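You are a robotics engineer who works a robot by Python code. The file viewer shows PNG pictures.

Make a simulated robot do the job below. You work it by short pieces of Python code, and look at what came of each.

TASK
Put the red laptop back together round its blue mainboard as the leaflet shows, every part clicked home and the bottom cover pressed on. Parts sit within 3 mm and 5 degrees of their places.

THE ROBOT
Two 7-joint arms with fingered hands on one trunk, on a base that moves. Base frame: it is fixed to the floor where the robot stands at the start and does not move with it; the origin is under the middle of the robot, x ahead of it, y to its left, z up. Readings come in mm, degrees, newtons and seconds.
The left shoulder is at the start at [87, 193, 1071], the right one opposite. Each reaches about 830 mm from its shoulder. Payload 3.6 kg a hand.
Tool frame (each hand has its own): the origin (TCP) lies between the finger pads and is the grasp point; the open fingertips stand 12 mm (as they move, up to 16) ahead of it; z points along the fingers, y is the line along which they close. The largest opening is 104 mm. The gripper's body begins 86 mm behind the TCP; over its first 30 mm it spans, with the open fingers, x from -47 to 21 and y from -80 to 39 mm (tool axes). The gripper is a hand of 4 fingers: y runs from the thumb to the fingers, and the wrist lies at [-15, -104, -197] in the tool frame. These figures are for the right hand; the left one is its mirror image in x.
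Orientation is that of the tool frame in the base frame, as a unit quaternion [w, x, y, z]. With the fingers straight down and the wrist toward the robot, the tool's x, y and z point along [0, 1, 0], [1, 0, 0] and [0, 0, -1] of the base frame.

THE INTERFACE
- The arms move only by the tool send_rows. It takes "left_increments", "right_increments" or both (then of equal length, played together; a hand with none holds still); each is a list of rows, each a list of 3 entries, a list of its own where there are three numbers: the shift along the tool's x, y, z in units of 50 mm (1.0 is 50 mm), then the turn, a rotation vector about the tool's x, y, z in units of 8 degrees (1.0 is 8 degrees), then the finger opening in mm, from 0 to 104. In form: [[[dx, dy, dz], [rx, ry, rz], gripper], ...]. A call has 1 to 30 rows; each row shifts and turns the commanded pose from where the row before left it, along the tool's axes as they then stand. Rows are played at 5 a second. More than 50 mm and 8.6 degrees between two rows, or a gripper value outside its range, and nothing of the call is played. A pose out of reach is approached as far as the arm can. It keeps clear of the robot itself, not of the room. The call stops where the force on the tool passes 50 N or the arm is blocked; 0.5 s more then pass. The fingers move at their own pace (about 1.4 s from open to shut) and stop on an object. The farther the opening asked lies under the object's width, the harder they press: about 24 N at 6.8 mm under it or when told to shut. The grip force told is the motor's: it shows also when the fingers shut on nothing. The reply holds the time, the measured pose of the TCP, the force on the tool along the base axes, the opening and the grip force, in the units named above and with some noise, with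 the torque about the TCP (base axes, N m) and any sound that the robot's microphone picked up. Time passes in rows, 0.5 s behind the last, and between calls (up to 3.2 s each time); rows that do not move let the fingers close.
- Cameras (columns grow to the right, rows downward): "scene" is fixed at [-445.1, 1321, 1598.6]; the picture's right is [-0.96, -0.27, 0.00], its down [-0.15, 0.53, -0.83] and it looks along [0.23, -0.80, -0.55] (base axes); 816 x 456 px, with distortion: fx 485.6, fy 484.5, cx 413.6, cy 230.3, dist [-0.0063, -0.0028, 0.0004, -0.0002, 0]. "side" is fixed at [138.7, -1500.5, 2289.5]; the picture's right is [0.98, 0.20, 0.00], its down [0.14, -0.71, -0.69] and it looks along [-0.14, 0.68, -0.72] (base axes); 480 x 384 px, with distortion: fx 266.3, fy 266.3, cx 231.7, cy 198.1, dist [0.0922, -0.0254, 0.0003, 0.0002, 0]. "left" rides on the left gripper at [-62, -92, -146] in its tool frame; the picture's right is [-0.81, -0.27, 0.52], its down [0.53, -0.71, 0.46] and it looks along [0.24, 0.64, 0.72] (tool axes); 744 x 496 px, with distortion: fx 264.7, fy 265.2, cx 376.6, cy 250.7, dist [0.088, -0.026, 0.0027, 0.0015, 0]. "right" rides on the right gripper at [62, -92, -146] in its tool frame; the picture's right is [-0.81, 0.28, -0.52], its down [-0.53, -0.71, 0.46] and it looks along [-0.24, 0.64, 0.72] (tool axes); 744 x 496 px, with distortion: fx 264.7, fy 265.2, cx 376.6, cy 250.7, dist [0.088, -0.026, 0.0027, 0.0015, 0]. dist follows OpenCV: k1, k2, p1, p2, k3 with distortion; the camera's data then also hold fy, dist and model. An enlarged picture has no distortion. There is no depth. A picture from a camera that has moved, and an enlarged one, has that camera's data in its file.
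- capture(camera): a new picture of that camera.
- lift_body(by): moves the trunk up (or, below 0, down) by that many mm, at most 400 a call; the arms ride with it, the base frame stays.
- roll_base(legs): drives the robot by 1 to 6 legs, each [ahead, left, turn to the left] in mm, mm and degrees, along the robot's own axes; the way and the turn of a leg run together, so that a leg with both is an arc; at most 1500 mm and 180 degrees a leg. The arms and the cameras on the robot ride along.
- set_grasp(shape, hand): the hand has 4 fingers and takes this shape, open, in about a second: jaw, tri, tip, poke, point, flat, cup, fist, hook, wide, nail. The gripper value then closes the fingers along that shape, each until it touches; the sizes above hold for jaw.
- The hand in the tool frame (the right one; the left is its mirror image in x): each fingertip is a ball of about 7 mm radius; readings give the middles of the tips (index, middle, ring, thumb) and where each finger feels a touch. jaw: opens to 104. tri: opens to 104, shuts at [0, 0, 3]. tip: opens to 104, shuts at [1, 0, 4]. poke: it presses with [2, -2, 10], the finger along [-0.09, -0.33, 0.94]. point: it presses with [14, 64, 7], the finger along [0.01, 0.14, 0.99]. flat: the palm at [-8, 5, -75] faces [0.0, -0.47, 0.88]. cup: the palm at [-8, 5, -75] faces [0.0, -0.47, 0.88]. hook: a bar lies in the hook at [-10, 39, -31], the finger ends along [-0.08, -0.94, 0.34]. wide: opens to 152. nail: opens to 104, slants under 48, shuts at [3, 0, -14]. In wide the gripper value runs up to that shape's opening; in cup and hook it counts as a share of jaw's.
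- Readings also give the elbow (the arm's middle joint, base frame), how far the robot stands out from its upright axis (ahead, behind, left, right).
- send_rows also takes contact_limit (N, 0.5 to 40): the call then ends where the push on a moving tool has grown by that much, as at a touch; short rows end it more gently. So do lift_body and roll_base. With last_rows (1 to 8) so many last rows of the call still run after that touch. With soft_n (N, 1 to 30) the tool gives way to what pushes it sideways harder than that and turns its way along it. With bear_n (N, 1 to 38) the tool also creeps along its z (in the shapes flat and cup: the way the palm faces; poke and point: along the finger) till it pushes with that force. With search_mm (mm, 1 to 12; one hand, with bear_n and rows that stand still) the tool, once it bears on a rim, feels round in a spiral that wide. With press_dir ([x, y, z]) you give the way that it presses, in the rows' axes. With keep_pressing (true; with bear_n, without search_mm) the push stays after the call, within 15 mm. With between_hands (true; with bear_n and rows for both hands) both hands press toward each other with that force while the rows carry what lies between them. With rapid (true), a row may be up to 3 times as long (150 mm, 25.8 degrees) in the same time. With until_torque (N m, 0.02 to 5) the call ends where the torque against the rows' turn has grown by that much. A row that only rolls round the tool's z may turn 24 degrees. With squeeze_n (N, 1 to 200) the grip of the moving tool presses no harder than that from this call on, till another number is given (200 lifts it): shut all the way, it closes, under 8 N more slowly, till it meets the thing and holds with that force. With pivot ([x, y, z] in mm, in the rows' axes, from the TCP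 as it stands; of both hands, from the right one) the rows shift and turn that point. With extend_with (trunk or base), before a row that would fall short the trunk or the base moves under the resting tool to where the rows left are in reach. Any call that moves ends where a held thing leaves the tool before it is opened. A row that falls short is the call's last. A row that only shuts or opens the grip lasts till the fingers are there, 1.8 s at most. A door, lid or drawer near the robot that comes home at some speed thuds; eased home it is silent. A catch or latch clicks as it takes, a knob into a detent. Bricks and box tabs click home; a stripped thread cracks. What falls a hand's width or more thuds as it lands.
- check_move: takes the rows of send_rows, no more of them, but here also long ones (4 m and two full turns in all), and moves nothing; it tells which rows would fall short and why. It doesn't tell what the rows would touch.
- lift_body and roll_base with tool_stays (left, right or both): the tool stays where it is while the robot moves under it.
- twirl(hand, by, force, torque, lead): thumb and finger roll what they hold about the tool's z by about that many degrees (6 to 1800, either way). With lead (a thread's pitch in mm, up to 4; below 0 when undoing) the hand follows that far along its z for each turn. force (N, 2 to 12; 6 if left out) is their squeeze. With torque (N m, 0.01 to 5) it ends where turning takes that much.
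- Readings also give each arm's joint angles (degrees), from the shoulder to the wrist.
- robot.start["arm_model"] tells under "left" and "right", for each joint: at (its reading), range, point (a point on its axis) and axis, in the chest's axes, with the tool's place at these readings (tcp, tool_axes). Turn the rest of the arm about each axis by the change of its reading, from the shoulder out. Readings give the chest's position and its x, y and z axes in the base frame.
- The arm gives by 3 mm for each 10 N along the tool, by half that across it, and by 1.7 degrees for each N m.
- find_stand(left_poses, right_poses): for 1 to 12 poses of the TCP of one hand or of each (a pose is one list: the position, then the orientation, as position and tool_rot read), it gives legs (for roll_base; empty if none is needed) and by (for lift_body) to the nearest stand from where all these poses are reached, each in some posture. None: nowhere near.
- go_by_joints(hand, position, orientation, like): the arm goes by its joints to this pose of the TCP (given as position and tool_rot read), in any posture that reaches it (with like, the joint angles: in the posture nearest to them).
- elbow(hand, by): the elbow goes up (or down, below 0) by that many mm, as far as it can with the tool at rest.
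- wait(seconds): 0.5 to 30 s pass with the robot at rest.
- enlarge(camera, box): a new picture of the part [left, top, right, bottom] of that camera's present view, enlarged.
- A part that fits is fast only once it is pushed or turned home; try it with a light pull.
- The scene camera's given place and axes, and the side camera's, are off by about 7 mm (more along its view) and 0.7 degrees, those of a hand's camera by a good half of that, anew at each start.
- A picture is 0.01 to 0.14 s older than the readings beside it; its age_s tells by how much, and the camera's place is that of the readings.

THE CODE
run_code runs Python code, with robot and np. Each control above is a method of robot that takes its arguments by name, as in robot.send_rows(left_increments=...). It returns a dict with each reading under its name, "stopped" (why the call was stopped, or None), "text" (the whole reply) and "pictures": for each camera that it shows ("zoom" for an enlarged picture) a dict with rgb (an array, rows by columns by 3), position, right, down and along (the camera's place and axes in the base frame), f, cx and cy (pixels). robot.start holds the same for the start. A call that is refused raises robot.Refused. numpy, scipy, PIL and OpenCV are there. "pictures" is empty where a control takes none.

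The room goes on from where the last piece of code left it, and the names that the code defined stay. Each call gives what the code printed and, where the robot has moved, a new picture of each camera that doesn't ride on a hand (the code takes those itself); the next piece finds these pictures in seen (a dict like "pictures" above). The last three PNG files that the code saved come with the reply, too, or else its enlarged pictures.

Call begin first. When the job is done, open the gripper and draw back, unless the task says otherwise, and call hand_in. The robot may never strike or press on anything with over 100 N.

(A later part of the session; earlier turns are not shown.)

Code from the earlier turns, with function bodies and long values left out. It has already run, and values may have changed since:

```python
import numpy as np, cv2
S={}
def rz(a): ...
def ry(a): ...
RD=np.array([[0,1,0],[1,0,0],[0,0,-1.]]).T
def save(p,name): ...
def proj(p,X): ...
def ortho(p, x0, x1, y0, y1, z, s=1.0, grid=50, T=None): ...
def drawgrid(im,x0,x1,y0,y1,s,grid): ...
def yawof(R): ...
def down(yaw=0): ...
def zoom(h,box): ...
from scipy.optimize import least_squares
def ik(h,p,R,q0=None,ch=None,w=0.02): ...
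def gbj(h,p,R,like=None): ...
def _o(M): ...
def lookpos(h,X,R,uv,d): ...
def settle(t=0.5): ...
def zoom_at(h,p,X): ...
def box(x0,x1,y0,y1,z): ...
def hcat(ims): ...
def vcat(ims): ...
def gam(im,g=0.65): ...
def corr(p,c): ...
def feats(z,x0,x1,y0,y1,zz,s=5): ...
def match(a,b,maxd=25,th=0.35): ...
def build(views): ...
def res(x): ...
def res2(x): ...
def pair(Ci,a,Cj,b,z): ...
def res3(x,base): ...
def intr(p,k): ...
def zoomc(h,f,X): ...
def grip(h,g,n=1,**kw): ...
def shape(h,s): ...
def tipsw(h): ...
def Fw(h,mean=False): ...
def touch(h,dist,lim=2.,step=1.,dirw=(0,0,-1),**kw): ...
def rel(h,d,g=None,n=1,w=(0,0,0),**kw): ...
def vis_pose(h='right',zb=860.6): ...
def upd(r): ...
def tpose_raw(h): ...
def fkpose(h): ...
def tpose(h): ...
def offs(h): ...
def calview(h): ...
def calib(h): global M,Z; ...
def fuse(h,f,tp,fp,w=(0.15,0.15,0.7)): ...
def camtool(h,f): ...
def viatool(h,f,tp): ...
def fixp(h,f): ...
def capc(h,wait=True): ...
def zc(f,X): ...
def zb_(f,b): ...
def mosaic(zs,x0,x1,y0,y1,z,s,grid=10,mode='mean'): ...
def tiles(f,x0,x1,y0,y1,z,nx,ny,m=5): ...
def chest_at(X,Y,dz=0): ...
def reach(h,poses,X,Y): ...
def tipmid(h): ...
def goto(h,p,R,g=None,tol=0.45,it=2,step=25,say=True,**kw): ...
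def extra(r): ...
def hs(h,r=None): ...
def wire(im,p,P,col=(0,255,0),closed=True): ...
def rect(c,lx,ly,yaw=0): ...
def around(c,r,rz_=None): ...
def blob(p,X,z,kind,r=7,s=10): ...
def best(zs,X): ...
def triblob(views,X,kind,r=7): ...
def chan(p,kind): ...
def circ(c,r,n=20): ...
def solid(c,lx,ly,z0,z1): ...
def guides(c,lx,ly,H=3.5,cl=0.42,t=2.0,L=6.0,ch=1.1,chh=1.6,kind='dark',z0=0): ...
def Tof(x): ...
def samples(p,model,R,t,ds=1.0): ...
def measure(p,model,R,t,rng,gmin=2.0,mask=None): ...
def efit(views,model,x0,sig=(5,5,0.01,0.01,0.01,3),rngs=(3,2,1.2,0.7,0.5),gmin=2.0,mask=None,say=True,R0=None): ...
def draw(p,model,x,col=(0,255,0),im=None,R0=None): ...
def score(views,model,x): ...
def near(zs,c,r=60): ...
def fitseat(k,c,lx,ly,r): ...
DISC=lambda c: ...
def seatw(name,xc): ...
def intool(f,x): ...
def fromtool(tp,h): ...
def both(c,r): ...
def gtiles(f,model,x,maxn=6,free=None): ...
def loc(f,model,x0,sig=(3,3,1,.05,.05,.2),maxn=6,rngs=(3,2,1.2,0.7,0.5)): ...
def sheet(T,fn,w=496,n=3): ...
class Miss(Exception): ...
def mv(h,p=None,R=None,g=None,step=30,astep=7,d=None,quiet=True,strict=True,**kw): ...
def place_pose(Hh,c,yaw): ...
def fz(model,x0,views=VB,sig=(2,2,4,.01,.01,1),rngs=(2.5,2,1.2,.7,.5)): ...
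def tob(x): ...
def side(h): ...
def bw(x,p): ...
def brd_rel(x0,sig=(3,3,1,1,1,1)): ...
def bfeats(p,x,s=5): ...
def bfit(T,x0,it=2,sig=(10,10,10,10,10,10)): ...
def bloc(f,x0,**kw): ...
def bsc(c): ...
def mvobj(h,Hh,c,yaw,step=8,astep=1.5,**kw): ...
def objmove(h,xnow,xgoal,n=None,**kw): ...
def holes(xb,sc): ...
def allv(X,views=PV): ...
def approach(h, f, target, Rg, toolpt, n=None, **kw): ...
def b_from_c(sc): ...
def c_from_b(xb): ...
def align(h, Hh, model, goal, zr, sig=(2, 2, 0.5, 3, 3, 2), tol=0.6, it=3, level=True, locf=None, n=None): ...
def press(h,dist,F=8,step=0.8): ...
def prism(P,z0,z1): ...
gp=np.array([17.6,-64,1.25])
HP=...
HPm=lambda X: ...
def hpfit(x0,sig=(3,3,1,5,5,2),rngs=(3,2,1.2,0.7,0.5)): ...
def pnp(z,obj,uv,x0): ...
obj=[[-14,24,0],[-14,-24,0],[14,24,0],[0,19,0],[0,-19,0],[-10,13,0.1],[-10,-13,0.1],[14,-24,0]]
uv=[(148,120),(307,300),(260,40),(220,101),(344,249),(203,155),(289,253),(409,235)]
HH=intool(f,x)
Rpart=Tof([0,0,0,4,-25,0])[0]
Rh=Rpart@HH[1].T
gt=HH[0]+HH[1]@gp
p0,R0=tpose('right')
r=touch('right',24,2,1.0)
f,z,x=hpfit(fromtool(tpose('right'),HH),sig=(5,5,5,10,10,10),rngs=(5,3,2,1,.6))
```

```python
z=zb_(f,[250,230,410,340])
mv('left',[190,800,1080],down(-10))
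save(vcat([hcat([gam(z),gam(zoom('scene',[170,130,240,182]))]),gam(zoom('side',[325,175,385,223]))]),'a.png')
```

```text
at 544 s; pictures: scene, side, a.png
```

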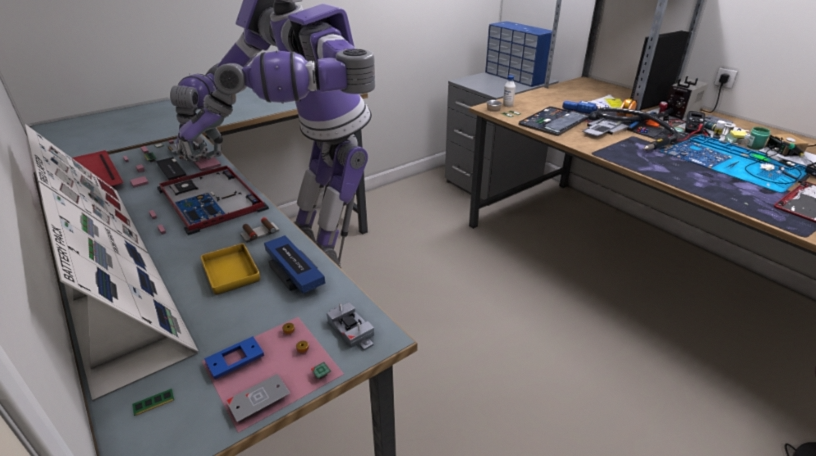

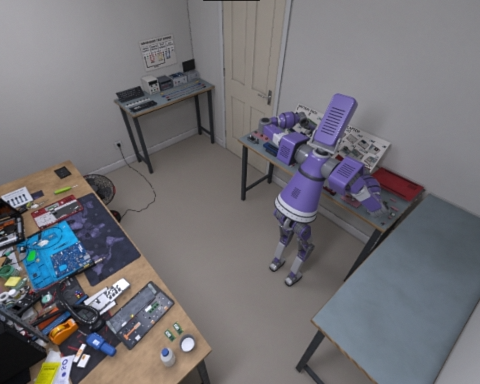

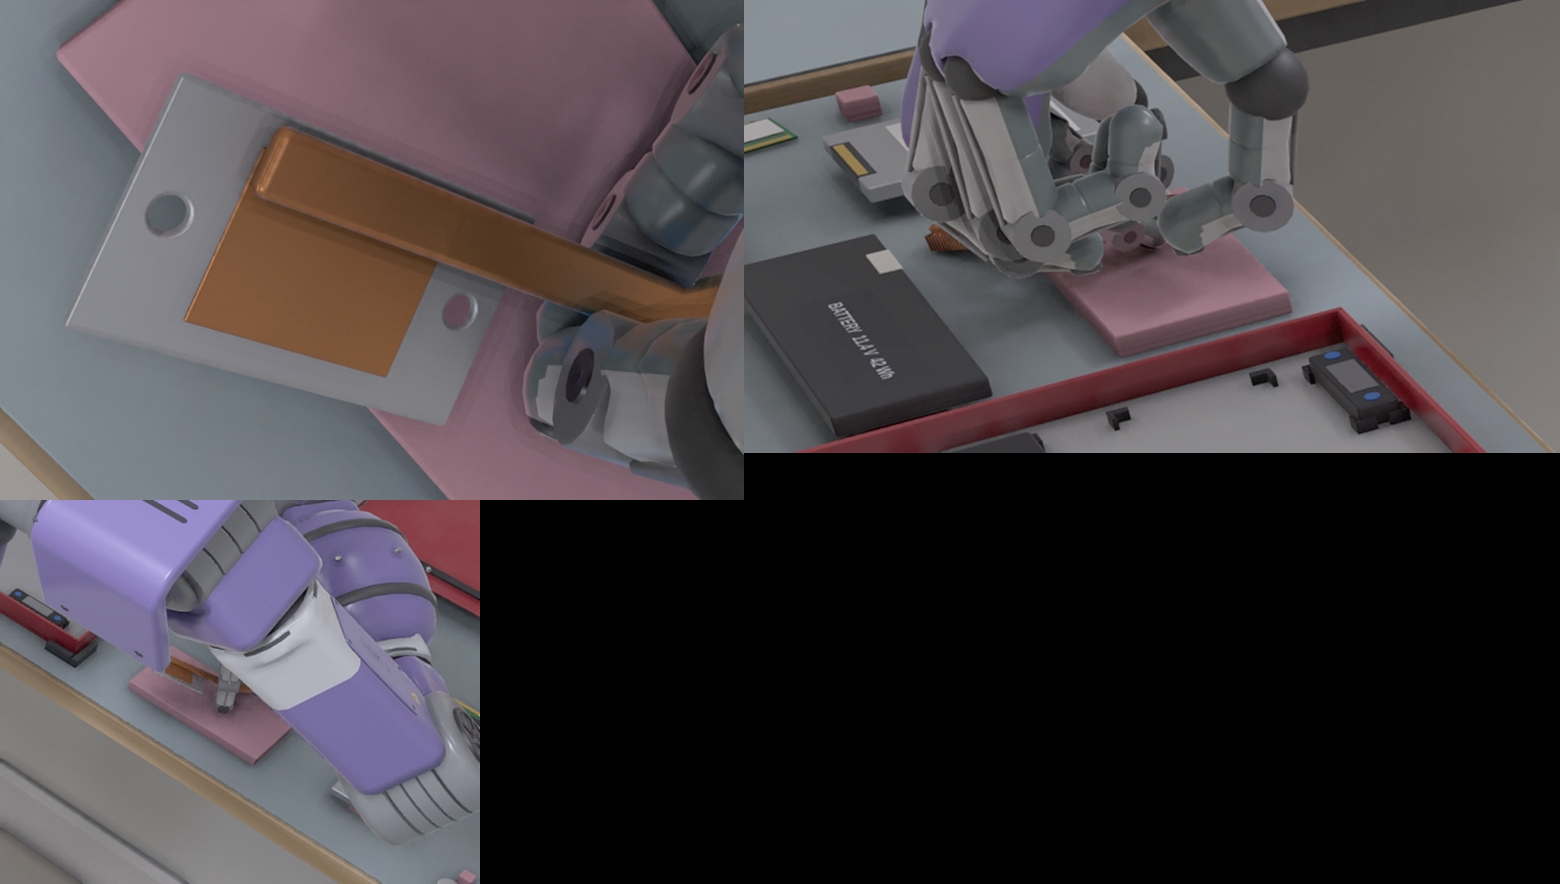

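```python
uv=[(67,324),(446,425),(181,75),(169,214),(459,311),(185,320),(387,376),(534,220)]
x=pnp(z,obj,uv,[50,310,895,15,-20,30]);x=efit([z],HP,x,sig=(5,5,5,10,10,10),mask=HPm,rngs=(2,1,.6))
for c in (gp,[24,-92,-6],[24,-151,-6],[-14,24,-1],[-14,-24,-1],[14,24,-1]): print(c,bw(x,c))
print(tipsw('right')[[0,3]])
save(mosaic([f],0,200,150,380,860.7,3,20),'a.png')
```

```text
pnp [ 50.8  303.82 889.53  10.57   3.74  27.6 ] 2.242314577355444
efit [ 50.65 303.82 890.35  12.16   1.54  27.32] n 171 med 0.02
[ 17.6  -64.     1.25] [ 95.36 256.16 878.61]
[24, -92, -6] [113.17 236.24 865.83]
[24, -151, -6] [139.88 185.1  853.5 ]
[-14, 24, -1] [ 27.27 318.4  894.05]
[-14, -24, -1] [ 49.   276.79 884.02]
[14, 24, -1] [ 52.15 331.23 894.72]
[[ 72.77 265.37 868.9 ]
 [ 67.7  262.01 874.17]]
at 544 s; pictures: a.png
```

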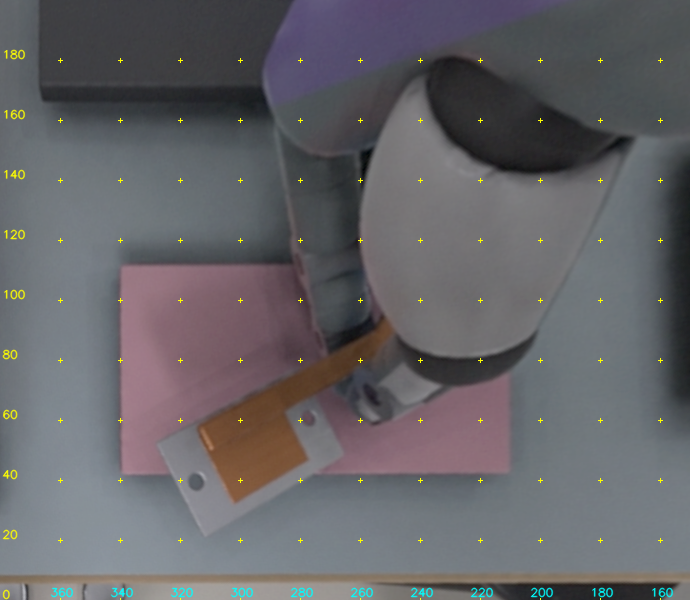

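```python
p,R=tpose('right');Rv=down(25)
mv('right',np.array([66,266,873.5]),Rv,step=3,astep=3,strict=False)
hs('right');f=capc('right');a=gam(f)
for g,dx in ((12,-3),(22,-4),(32,-2),(42,0)):
    r=rel('right',rz(25)@np.array([dx,0,0]),g=g,n=3);hs('right',r)
f=capc('right')
save(hcat([a,gam(f)]),'a.png')
```

```text
right [ 64.89 265.65 873.4 ] yaw 25.0 open 0.0 gf 2.7 F [-0.23  0.96  0.  ] idx [3.5 3.6 2.1] th [-1.  -4.9  1.9] | 
right [ 63.26 264.49 873.95] yaw 24.9 open 10.3 gf 0.1 F [0.06 0.42 0.1 ] idx [ 0.7 13.   3.4] th [ -0.2 -14.4   2.3] |  
right [ 60.44 263.43 874.18] yaw 24.9 open 20.0 gf 0.0 F [0.52 0.64 0.3 ] idx [-0.2 17.7  3.8] th [ -0.1 -19.7   3. ] |  
right [ 58.01 262.15 873.49] yaw 24.9 open 29.4 gf 0.1 F [-0.   0.5  0.4] idx [-0.2 22.6  3. ] th [  0.1 -23.6   3.2] |  
right [ 58.   262.14 873.47] yaw 24.9 open 39.3 gf 0.0 F [ 0.39 -0.21 -0.04] idx [-0.8 28.2  4.5] th [  0.5 -28.    3. ] |  left_mean force: [0.16, -0.19, 0.07] | right_mean force: [0.4, 0.18, -0.04]
at 553 s; pictures: scene, side, a.png
```

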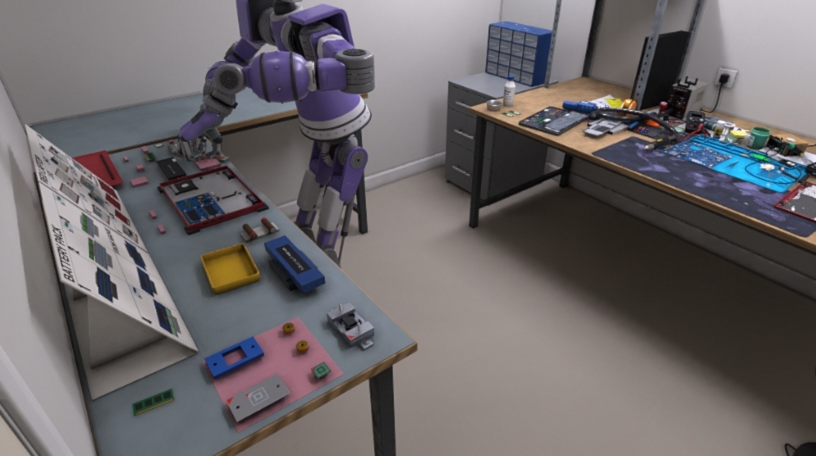

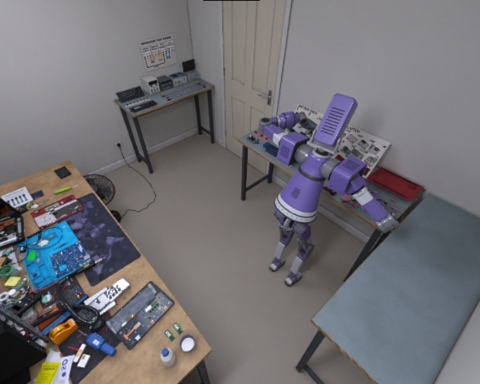

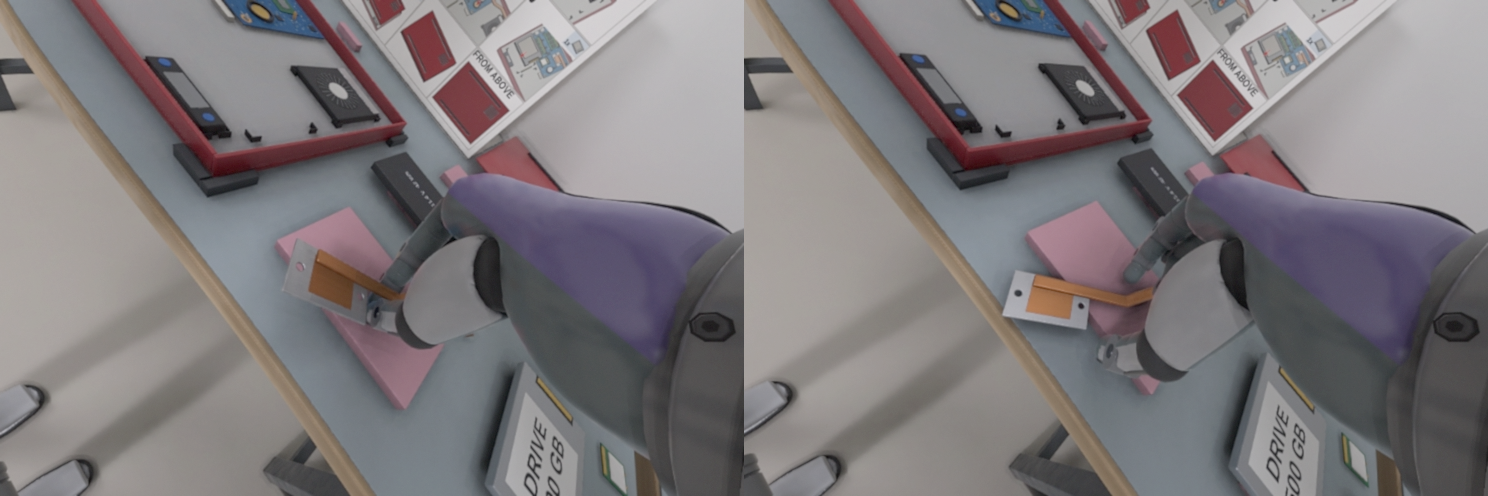

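```python
r=rel('right',[0,0,12],n=4,contact_limit=2);hs('right',r)
r=rel('right',[0,0,40],n=3)
mv('right',[130,190,940],down(20))
f=capc('right');TT=tiles(f,0,160,170,330,862,2,2)
save(hcat([gam(f),mosaic(TT,0,160,170,330,864,4.5,10,'first')]),'a.png')
```

```text
right [ 57.5  262.21 885.68] yaw 24.9 open 39.3 gf 0.0 F [-0.52 -0.64  0.6 ] idx [-0.8 28.2  4.5] th [  0.5 -28.    3. ] |
at 557 s; pictures: scene, side, a.png
```

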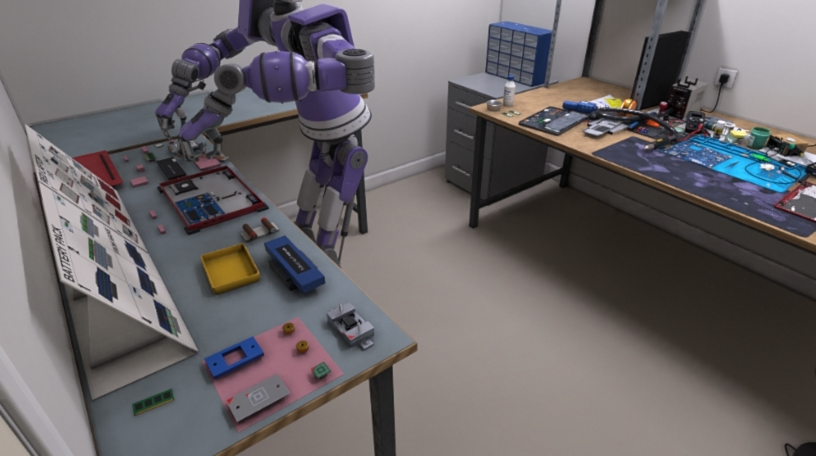

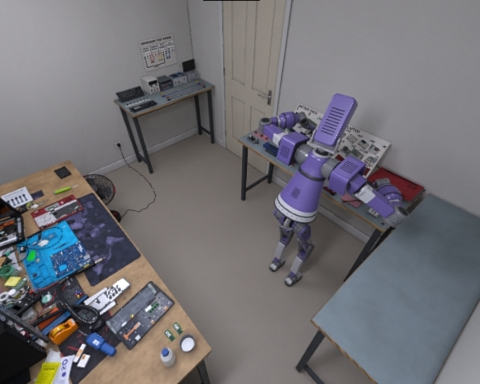

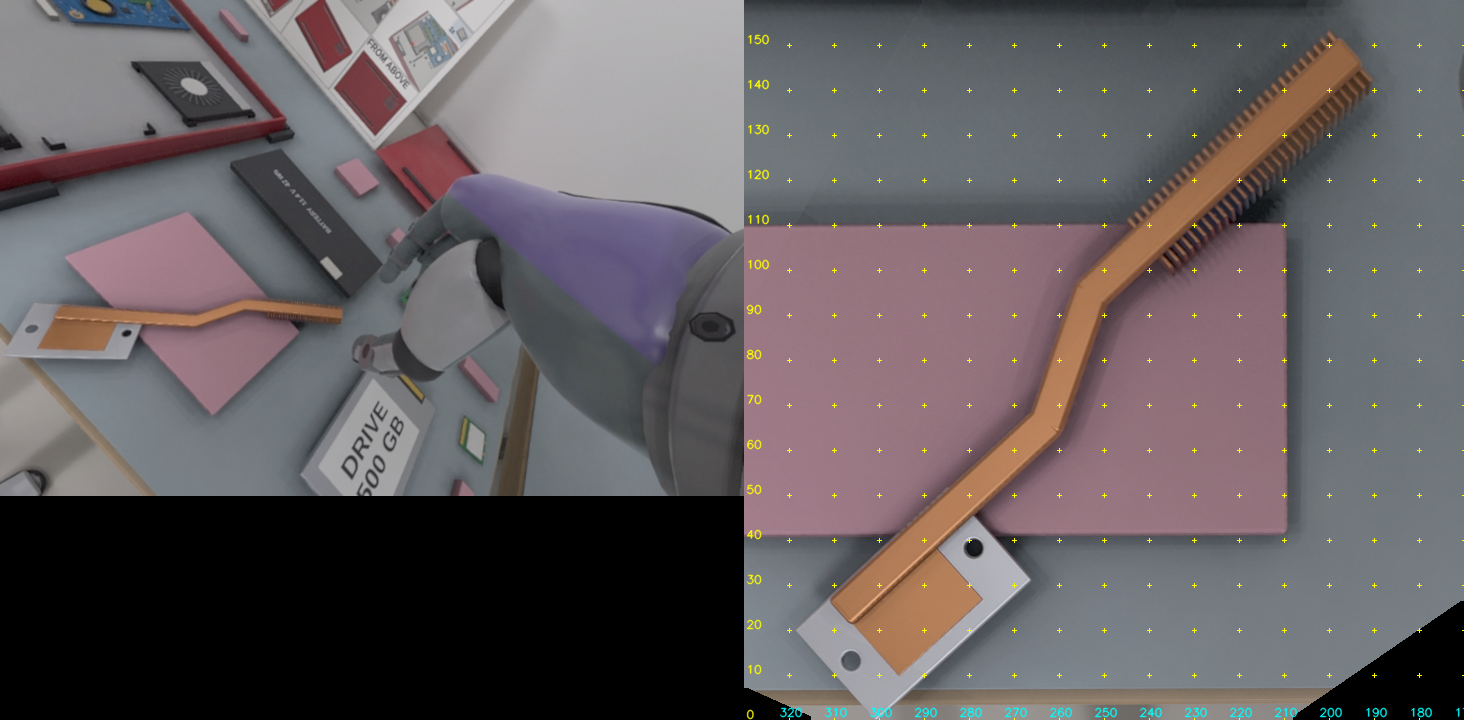

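```python
HP2=HP+[(solid([9.3,-37],8,22,0.3,2.2),'gold'),(solid([23.8,-120],8,58,0.3,2.2),'gold')]
HPm2=lambda X:~((X[:,0]>4.5)&(X[:,1]<14)&(X[:,1]>-28))&~((X[:,1]<-47)&(X[:,1]>-200))
xp=efit(TT,HP,[26,293,861.5,-3,-3,41.5],sig=(4,4,3,4,4,3),mask=HPm)
print(bw(xp,gp),bw(xp,[24,-97,-6]),bw(xp,[14,-24,-1.2]))
shape('right','nail');grip('right',20,n=3);grip('right',20,n=3);hs('right')
gp=np.array([18.6,-66,1.25])
Rp,_=Tof(xp);Rg=Rp@down(30);print(Rg[:,2],yawof(Rg))
tp_=np.array([2.7,0,-8.8])
mv('right',bw(xp,gp)+[0,0,25]-Rg@tp_,Rg)
f=capc('right');z=zc(f,around(bw(xp,[10,-35,0]),(45,45),3))
xp=efit([z],HP,xp,sig=(3,3,1,1,1,1),mask=HPm);R_,t_=Tof(xp)
im=gam(ortho(z,-20,45,-110,30,1.9,7,0,(R_,t_)))
save(vcat([draw(z,HP2,xp),drawgrid(im,-20,45,-110,30,7,10)]),'a.png')
```

```text
efit [ 25.71 294.38 859.73  -3.1   -0.83  41.79] n 317 med 0.04
[ 81.4  258.53 864.36] [108.37 237.91 858.88] [ 52.16 285.79 859.76]
right [130.79 189.75 940.67] yaw 20.2 open 18.7 gf 0.1 F [-0.12 -0.09  0.14] idx [  3.   16.9 -13.2] th [  2.  -17.9 -15.9] | 
[ 0.03 -0.04 -1.  ] 71.76058190718749
efit [ 27.09 294.72 860.    -3.06  -0.08  42.11] n 182 med 0.06
at 564 s; pictures: scene, side, a.png
```

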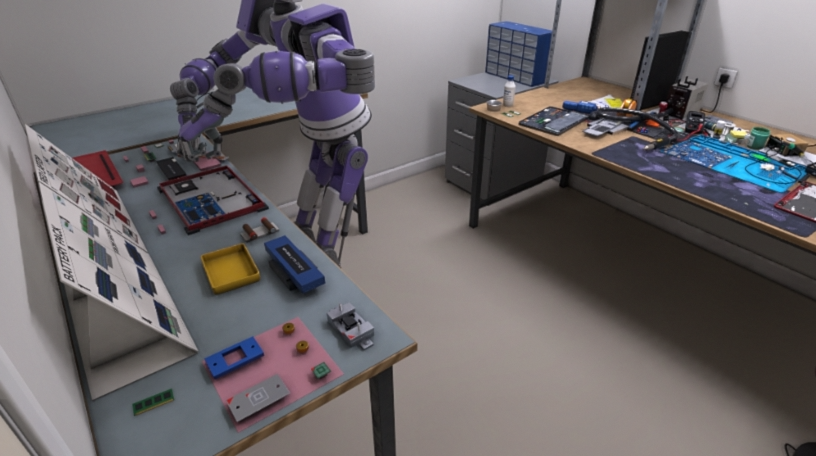

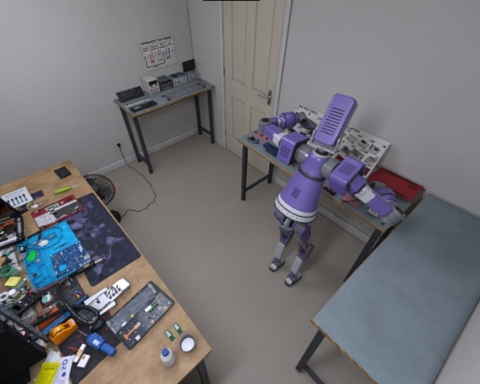

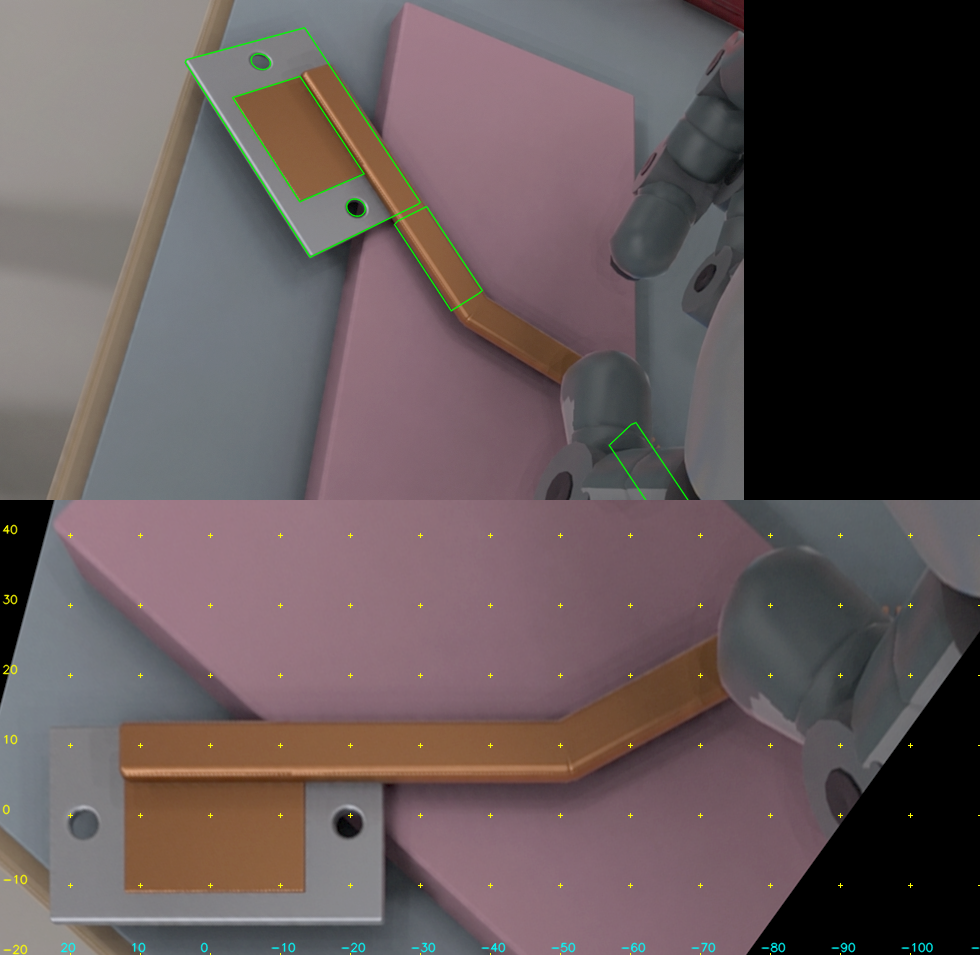

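```python
gp=np.array([17.9,-66,1.25]);Rp,_=Tof(xp);Rg=Rp@down(28.5)
r=approach('right',f,bw(xp,gp)+[0,0,4],Rg,tp_,n=5,contact_limit=3)
r=touch('right',8,1.8,0.5);hs('right',r)
def inpart(f,x):
    R_,t_=Tof(x);print('tips in part',((np.array(S['right_fingertips'])@f['tp'][1].T+f['tp'][0]-t_)@R_)[[0,3]].ravel())
f,z,xp=hpfit(xp,sig=(3,3,1,1,1,1));inpart(f,xp)
r=rel('right',[0,0,0.6])
r=grip('right',8,squeeze_n=6);hs('right',r);r=grip('right',0,n=3);hs('right',r)
f,z,xp=hpfit(xp,rngs=(5,3,2,1,.6));inpart(f,xp);HH=intool(f,xp);a=draw(z,HP,xp)
save(hcat([a,gam(zc(f,around(bw(xp,gp),25,5)))]),'a.png')
```

```text
touch [ 86.74 256.88 854.6 ] F [-0.53 -0.78  1.  ] M [0.01 0.01 0.02] open 19.3 | stopped in row 11 (right hand): the force on the tool changed by as much as was asked; the commanded pose now lies on the row's line, as far along as the tool got | right_touch: [[6.0, 18.7, -6.9], -, -, -]
right [ 86.74 256.88 854.6 ] yaw 70.4 open 19.3 gf 0.0 F [-0.53 -0.78  1.  ] idx [  2.7  17.4 -13.7] th [  2.  -17.9 -15.9] | stopped in row 11 (right hand): the force on the tool changed by as much as was asked; the commanded pose now lies on th right_touch: [[6.0, 18.7, -6.9], -, -, -]
efit [ 26.9  295.   859.85  -3.25   0.77  42.24] n 178 med 0.07
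tips in part [ 32.91 -58.69   6.35   1.89 -74.75   7.9 ]
right [ 87.09 257.   856.32] yaw 70.4 open 7.7 gf 0.1 F [-0.03 -0.16  0.14] idx [  3.6  11.3 -12.3] th [  1.5 -12.5 -14.7] |  left_mean force: [0.04, 0.23, -0.18] | right_mean force: [0.11, -0.12, 0.14] | right_touch: [-, -, -, [2.2, -4.5, -12.7]]
right [ 87.22 256.8  856.26] yaw 70.4 open 4.2 gf 5.9 F [-0.01 -0.4   0.4 ] idx [  3.4   8.7 -13.6] th [  2.8 -10.3 -15.7] |  left_mean force: [0.07, 0.13, 0.09] | right_mean force: [0.31, -0.25, 0.4] | right_touch: [[4.2, 3.0, -13.7], -, -, [2.4, -5.2, -13.0]]
efit [ 28.17 296.53 859.17  -1.99  -2.49  42.07] n 189 med 0.07
tips in part [ 23.59 -61.71   6.68   7.28 -71.29   9.55]
at 572 s; pictures: scene, side, a.png
```

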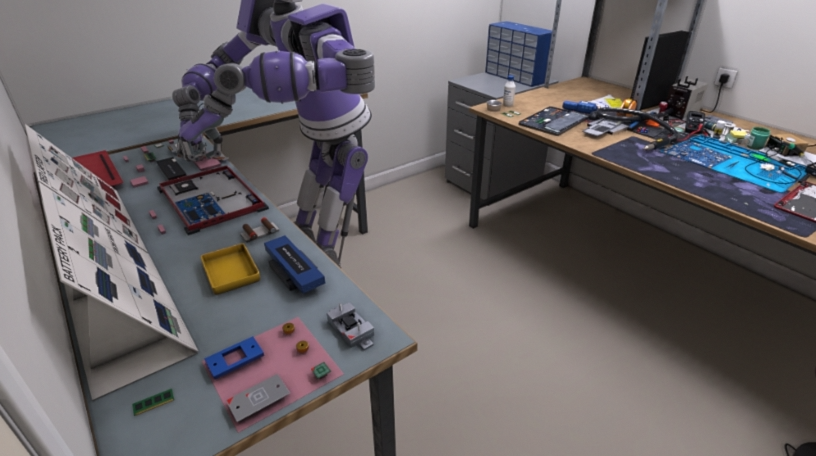

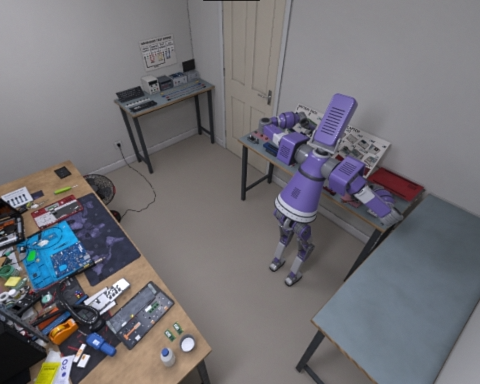

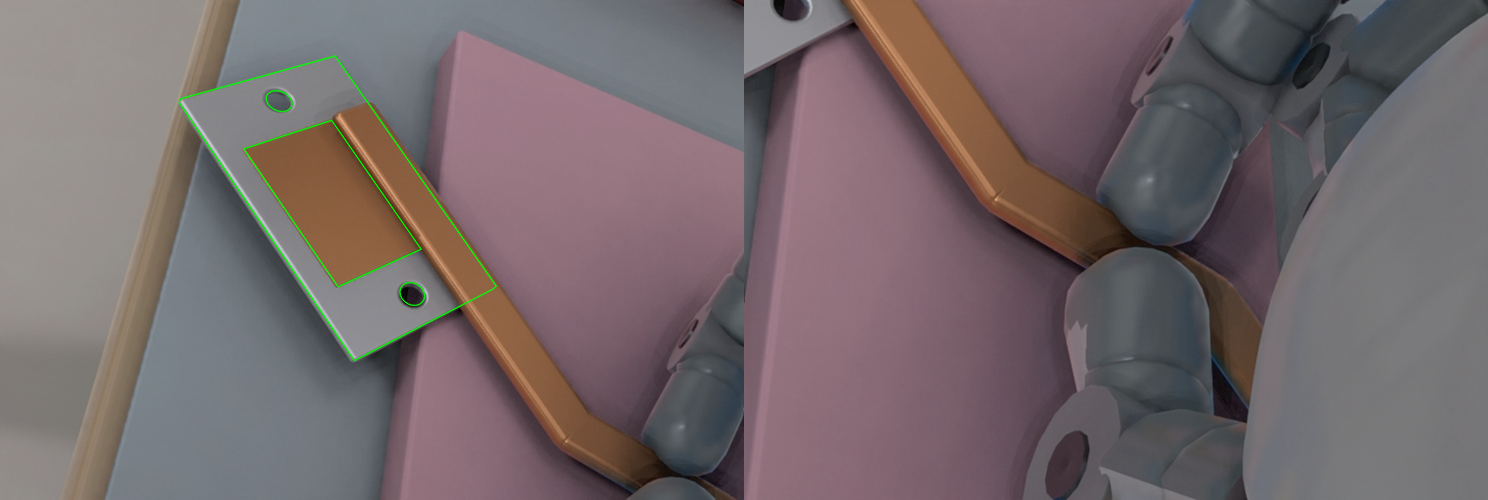

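```python
r=rel('right',[0,0,5],n=4);r=settle(1);hs('right',r)
f,z,xp=hpfit(fromtool(f['tp'],HH)+[0,0,5,0,0,0],sig=(3,3,3,5,5,3),rngs=(5,3,2,1,.6));inpart(f,xp);HH=intool(f,xp);a=draw(z,HP,xp)
r=rel('right',[0,0,7],n=4);r=settle(2);hs('right',r)
f,z,xp=hpfit(fromtool(tpose('right'),HH),sig=(3,3,3,5,5,3),rngs=(5,3,2,1,.6));inpart(f,xp);HH=intool(f,xp)
mv('left',[190,900,1150],down(-10))
save(vcat([hcat([a,draw(z,HP,xp)]),gam(zoom('scene',[180,140,230,172]))]),'a.png')
```

```text
right [ 86.87 257.01 860.83] yaw 70.4 open 1.9 gf 6.6 F [ 0.26 -0.24 -0.44] idx [  3.9   7.7 -13.7] th [  2.4  -8.9 -14.7] |  left_mean force: [0.06, 0.17, 0.08] | right_mean force: [0.35, 0.06, -0.44] | right_touch: [[2.0, 2.6, -12.0], -, -, [3.0, -5.7, -8.5]]
efit [ 25.92 292.45 863.47  10.86 -18.65  45.53] n 181 med 0.04
tips in part [ 25.14 -60.9    4.76  12.3  -68.87  11.85]
right [ 86.48 257.12 867.21] yaw 70.4 open 2.3 gf 6.3 F [ 0.1   0.03 -0.47] idx [  3.3   6.8 -13.4] th [  2.4  -8.7 -15.2] |  left_mean force: [-0.2, -0.08, 0.12] | right_mean force: [0.04, 0.1, -0.47] | right_touch: [[3.9, 3.6, -11.9], -, -, [1.1, -4.9, -8.1]]
efit [ 25.28 293.08 873.93  15.78 -25.19  42.28] n 175 med 0.05
tips in part [ 25.63 -61.68  -0.83  15.24 -68.92   8.34]
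at 580 s; pictures: scene, side, a.png
```

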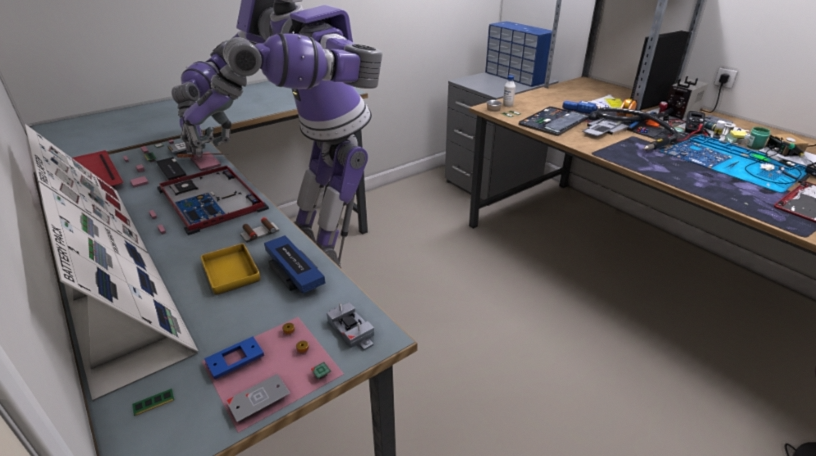

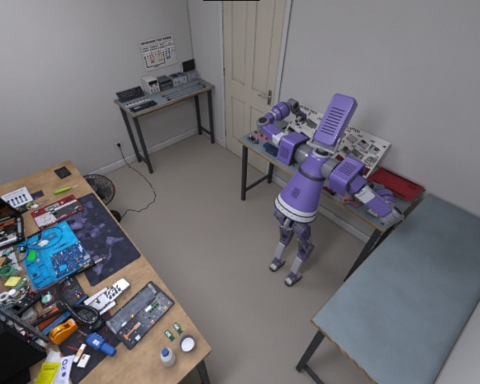

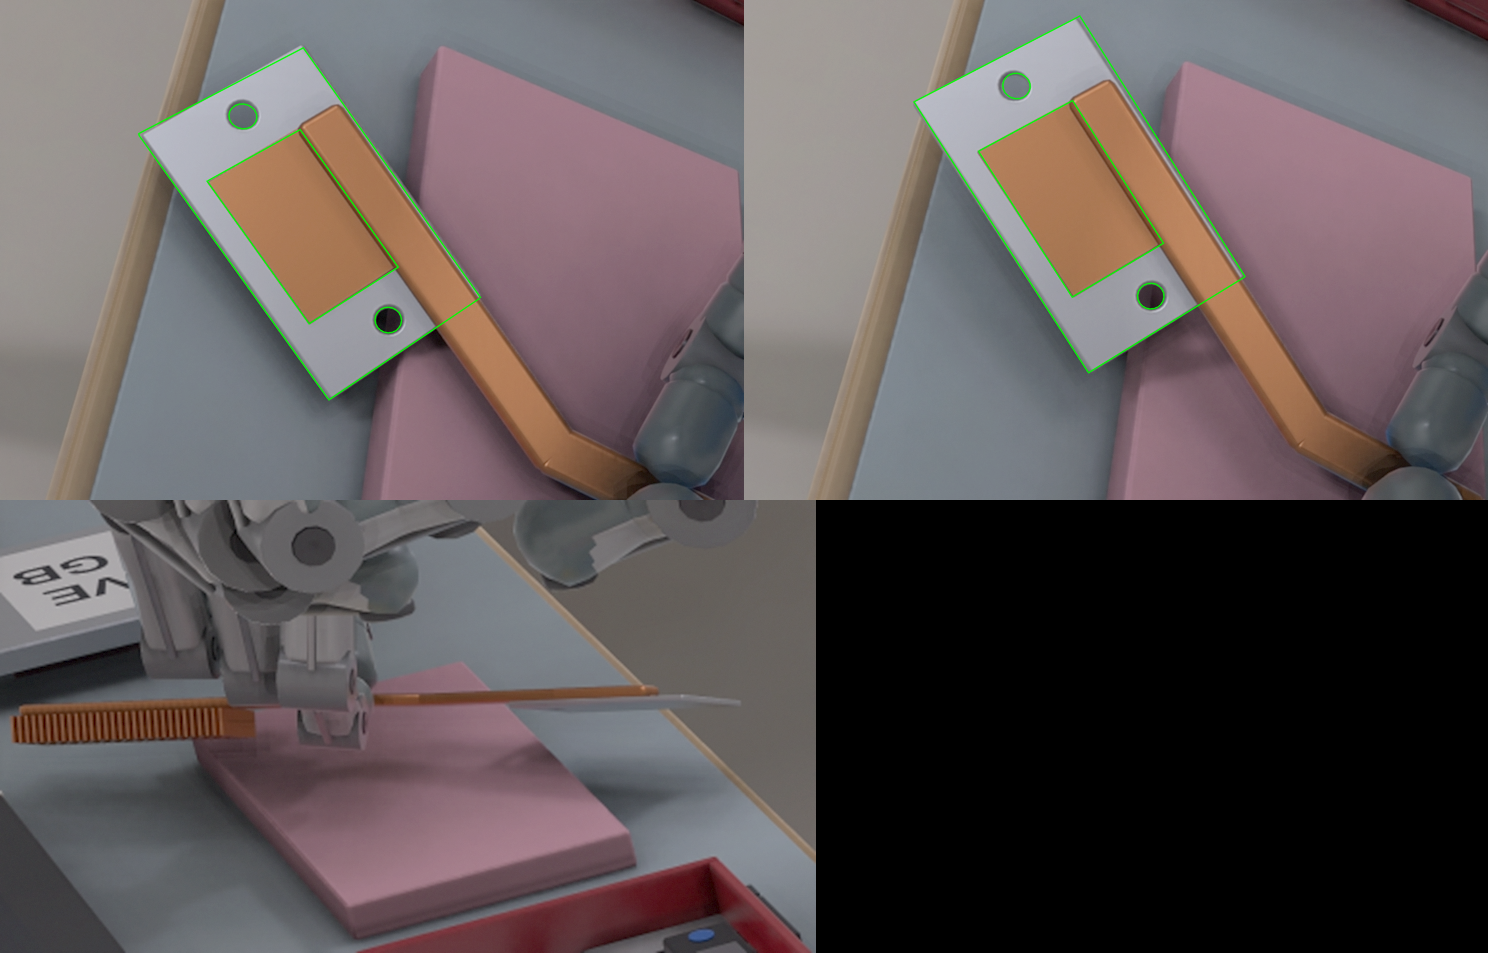

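```python
p,R=tpose('right');Rn=rz(-30)@R
mv('right',p+[0,0,12],R,step=5)
mv('right',[78,272,880],Rn,step=5,astep=3)
r=touch('right',24,1.8,0.8);hs('right',r)
f,z,x=hpfit(fromtool(tpose('right'),HH),sig=(3,3,3,5,5,3),rngs=(5,3,2,1,.6));print(bw(x,gp))
for g in (8,14,24):
    r=grip('right',g,n=2)
hs('right',r)
r=rel('right',[0,0,22],n=5,contact_limit=2);hs('right',r)
f=capc('right');z=zc(f,around([68,310,862],(30,55),3))
xp=efit([z],HP,[x[0],x[1],861.5,-3,0,12],sig=(5,5,2,3,3,4),mask=HPm,rngs=(6,4,3,2,1,.6))
save(hcat([gam(f),draw(z,HP2,xp)]),'a.png')
```

```text
touch [ 78.72 270.72 858.59] F [ 0.04 -0.22  0.3 ] M [ 0.01 -0.    0.04] open 3.2 | stopped in row 30 (right hand): the force on the tool changed by as much as was asked; the commanded pose now lies on the row's line, as far along as the tool got | right_touch: [[3.9, 3.6, -11.4], -, -, [2.6, -3.5, -10.1]]
right [ 78.72 270.72 858.59] yaw 40.7 open 3.2 gf 5.8 F [ 0.04 -0.22  0.3 ] idx [  4.1   7.8 -13.2] th [  2.9  -9.2 -16. ] | stopped in row 30 (right hand): the force on the tool changed by as much as was asked; the commanded pose now lies on th right_touch: [[3.9, 3.6, -11.4], -, -, [2.6, -3.5, -10.1]]
efit [ 42.45 331.83 862.7    1.97 -12.53  17.03] n 183 med 0.07
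[ 78.3  273.8  867.74]
right [ 78.87 270.94 858.72] yaw 40.7 open 24.0 gf 0.2 F [0.05 0.09 0.17] idx [  1.7  18.7 -12.5] th [  2.1 -19.9 -15.4] |  left_mean force: [0.31, -0.16, -0.07] | right_mean force: [-0.04, 0.09, 0.17]
right [ 77.75 269.66 880.59] yaw 40.7 open 24.3 gf 0.0 F [ 0.53 -0.86  0.  ] idx [  1.7  18.7 -12.5] th [  2.1 -19.9 -15.4] |  
efit [ 40.28 329.78 860.98  -2.57   1.24  19.22] n 192 med 0.06
at 595 s; pictures: scene, side, a.png
```

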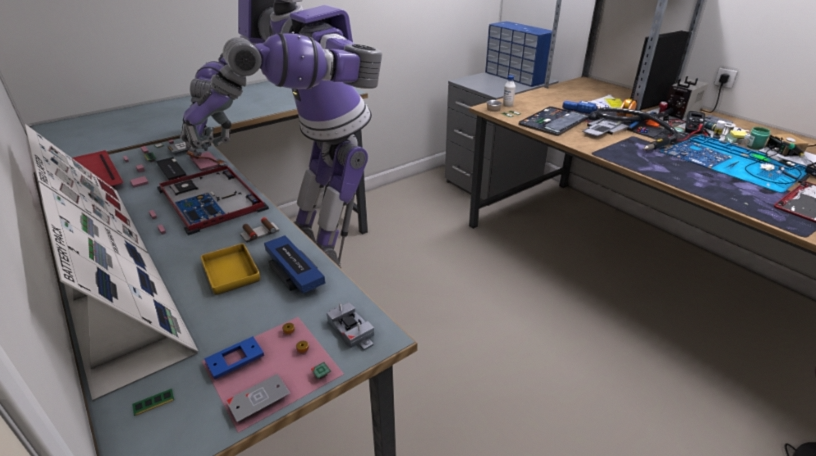

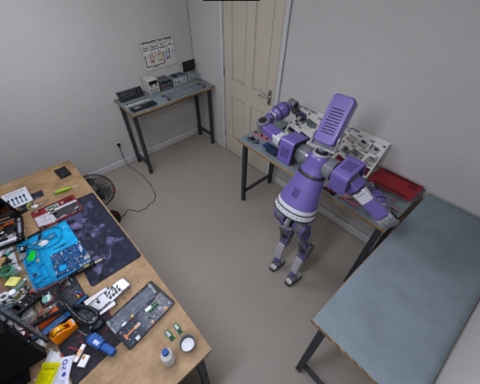

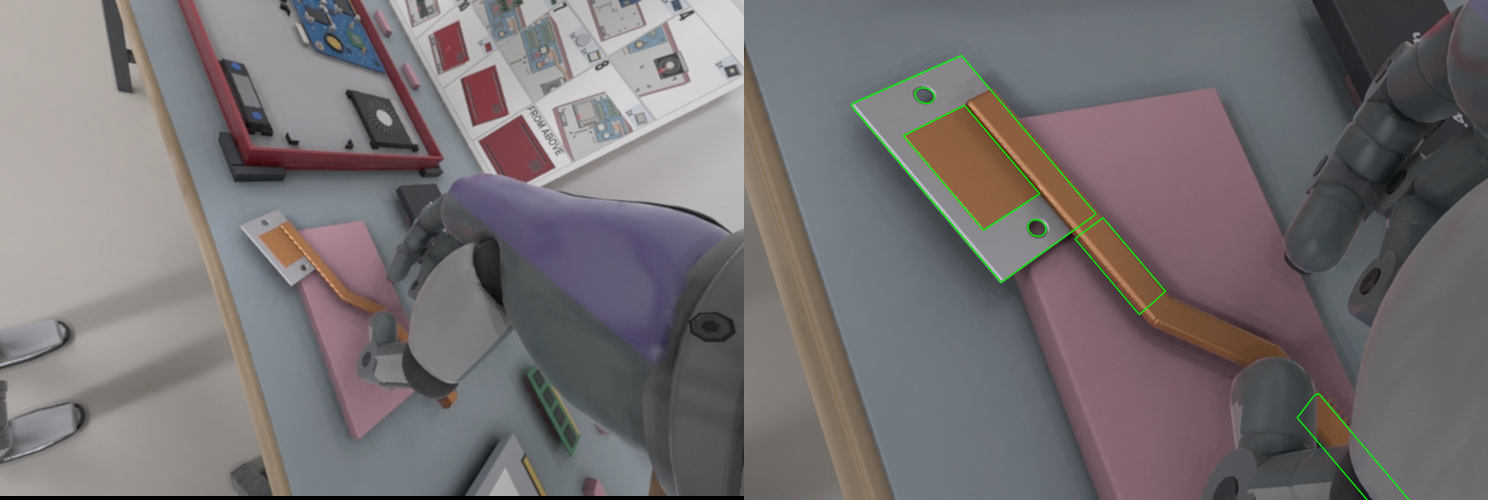

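```python
grip('right',18,n=3)
def hp_grip(xp,up,tilt):
    Rp,_=Tof(xp);Rg=Rp@rz(28.5)@ry(-tilt)@RD
    f,z,xp=hpfit(xp,sig=(3,3,1,1,1,1))
    r=approach('right',f,bw(xp,gp)+[0,0,3],Rg,[2.9,-0.8,-8.8],n=6,contact_limit=3)
    r=touch('right',8,1.8,0.5);hs('right',r)
    r=rel('right',[0,0,up])
    r=grip('right',8,squeeze_n=6);hs('right',r);r=grip('right',0,n=3);hs('right',r)
    f,z,xp=hpfit(xp,rngs=(5,3,2,1,.6));inpart(f,xp);HH=intool(f,xp)
    r=rel('right',[0,0,5],n=4);r=settle(1);hs('right',r)
    f,z,xp=hpfit(fromtool(tpose('right'),HH),sig=(3,3,3,5,5,3),rngs=(6,4,3,2,1,.6));HH=intool(f,xp)
    r=rel('right',[0,0,7],n=4);r=settle(2);hs('right',r)
    f,z,xp=hpfit(fromtool(tpose('right'),HH),sig=(3,3,3,5,5,3),rngs=(6,4,3,2,1,.6));inpart(f,xp);HH=intool(f,xp)
    print('normal in tool',HH[1][:,2])
    return f,z,xp,HH
f,z,xp,HH=hp_grip(xp,2.6,5)
save(hcat([draw(z,HP,xp),gam(zoom('scene',[180,140,230,172]))]),'a.png')
```

```text
efit [ 40.44 329.76 860.94  -2.5    1.56  19.33] n 191 med 0.07
touch [ 83.61 273.82 853.68] F [-0.19 -0.9   1.7 ] M [-0.01  0.    0.01] open 17.7 | stopped in row 12 (right hand): the force on the tool changed by as much as was asked; the commanded pose now lies on the row's line, as far along as the tool got | right_touch: [-, -, -, [3.0, -17.3, -6.7]]
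right [ 83.61 273.82 853.68] yaw 47.3 open 17.7 gf 0.0 F [-0.19 -0.9   1.7 ] idx [  3.5  17.3 -12.4] th [  1.7 -17.1 -15.5] | stopped in row 12 (right hand): the force on the tool changed by as much as was asked; the commanded pose now lies on th right_touch: [-, -, -, [3.0, -17.3, -6.7]]
right [ 84.37 274.02 856.68] yaw 47.3 open 9.2 gf 0.1 F [-0.14 -0.08  0.02] idx [  4.7   9.7 -15.7] th [  2.8 -12.  -16. ] |  left_mean force: [0.14, -0.01, 0.06] | right_mean force: [-0.02, -0.16, 0.02] | right_touch: [-, -, -, [2.3, -5.3, -12.4]]
right [ 84.2  274.18 856.77] yaw 47.4 open 4.3 gf 5.7 F [ 0.05 -0.07  0.58] idx [  4.3   8.  -13.3] th [  3.3 -10.3 -16.5] |  left_mean force: [0.15, 0.21, 0.0] | right_mean force: [0.09, 0.0, 0.58] | right_touch: [[4.7, 3.3, -11.8], -, -, [2.9, -4.9, -12.5]]
efit [ 44.45 334.23 861.17  -2.29   1.77  18.15] n 192 med 0.09
tips in part [ 22.88 -62.15   8.11   7.18 -72.02   9.63]
right [ 83.88 273.35 860.97] yaw 47.3 open 3.1 gf 5.4 F [-0.16  0.06 -0.27] idx [  4.6   7.6 -12.9] th [  3.3 -10.3 -16.5] |  left_mean force: [0.01, -0.25, 0.16] | right_mean force: [-0.14, -0.09, -0.27] | right_touch: [[3.1, 3.2, -11.9], -, -, [3.2, -5.7, -10.8]]
efit [ 43.02 333.16 868.14   1.7    1.96  19.48] n 191 med 0.06
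right [ 83.29 273.87 867.22] yaw 47.3 open 3.1 gf 4.3 F [-0.02  0.12 -0.65] idx [  4.6   7.6 -12.9] th [  3.3 -10.3 -16.5] |  left_mean force: [0.15, -0.05, 0.08] | right_mean force: [-0.11, 0.06, -0.65] | right_touch: [[4.0, 2.2, -11.3], -, -, [3.0, -5.2, -11.2]]
efit [ 42.75 333.42 874.67   1.68   1.96  19.41] n 192 med 0.06
tips in part [ 22.26 -61.98   8.66   6.82 -71.43  11.39]
normal in tool [-0.06  0.05 -1.  ]
at 611 s; pictures: scene, side, a.png
```

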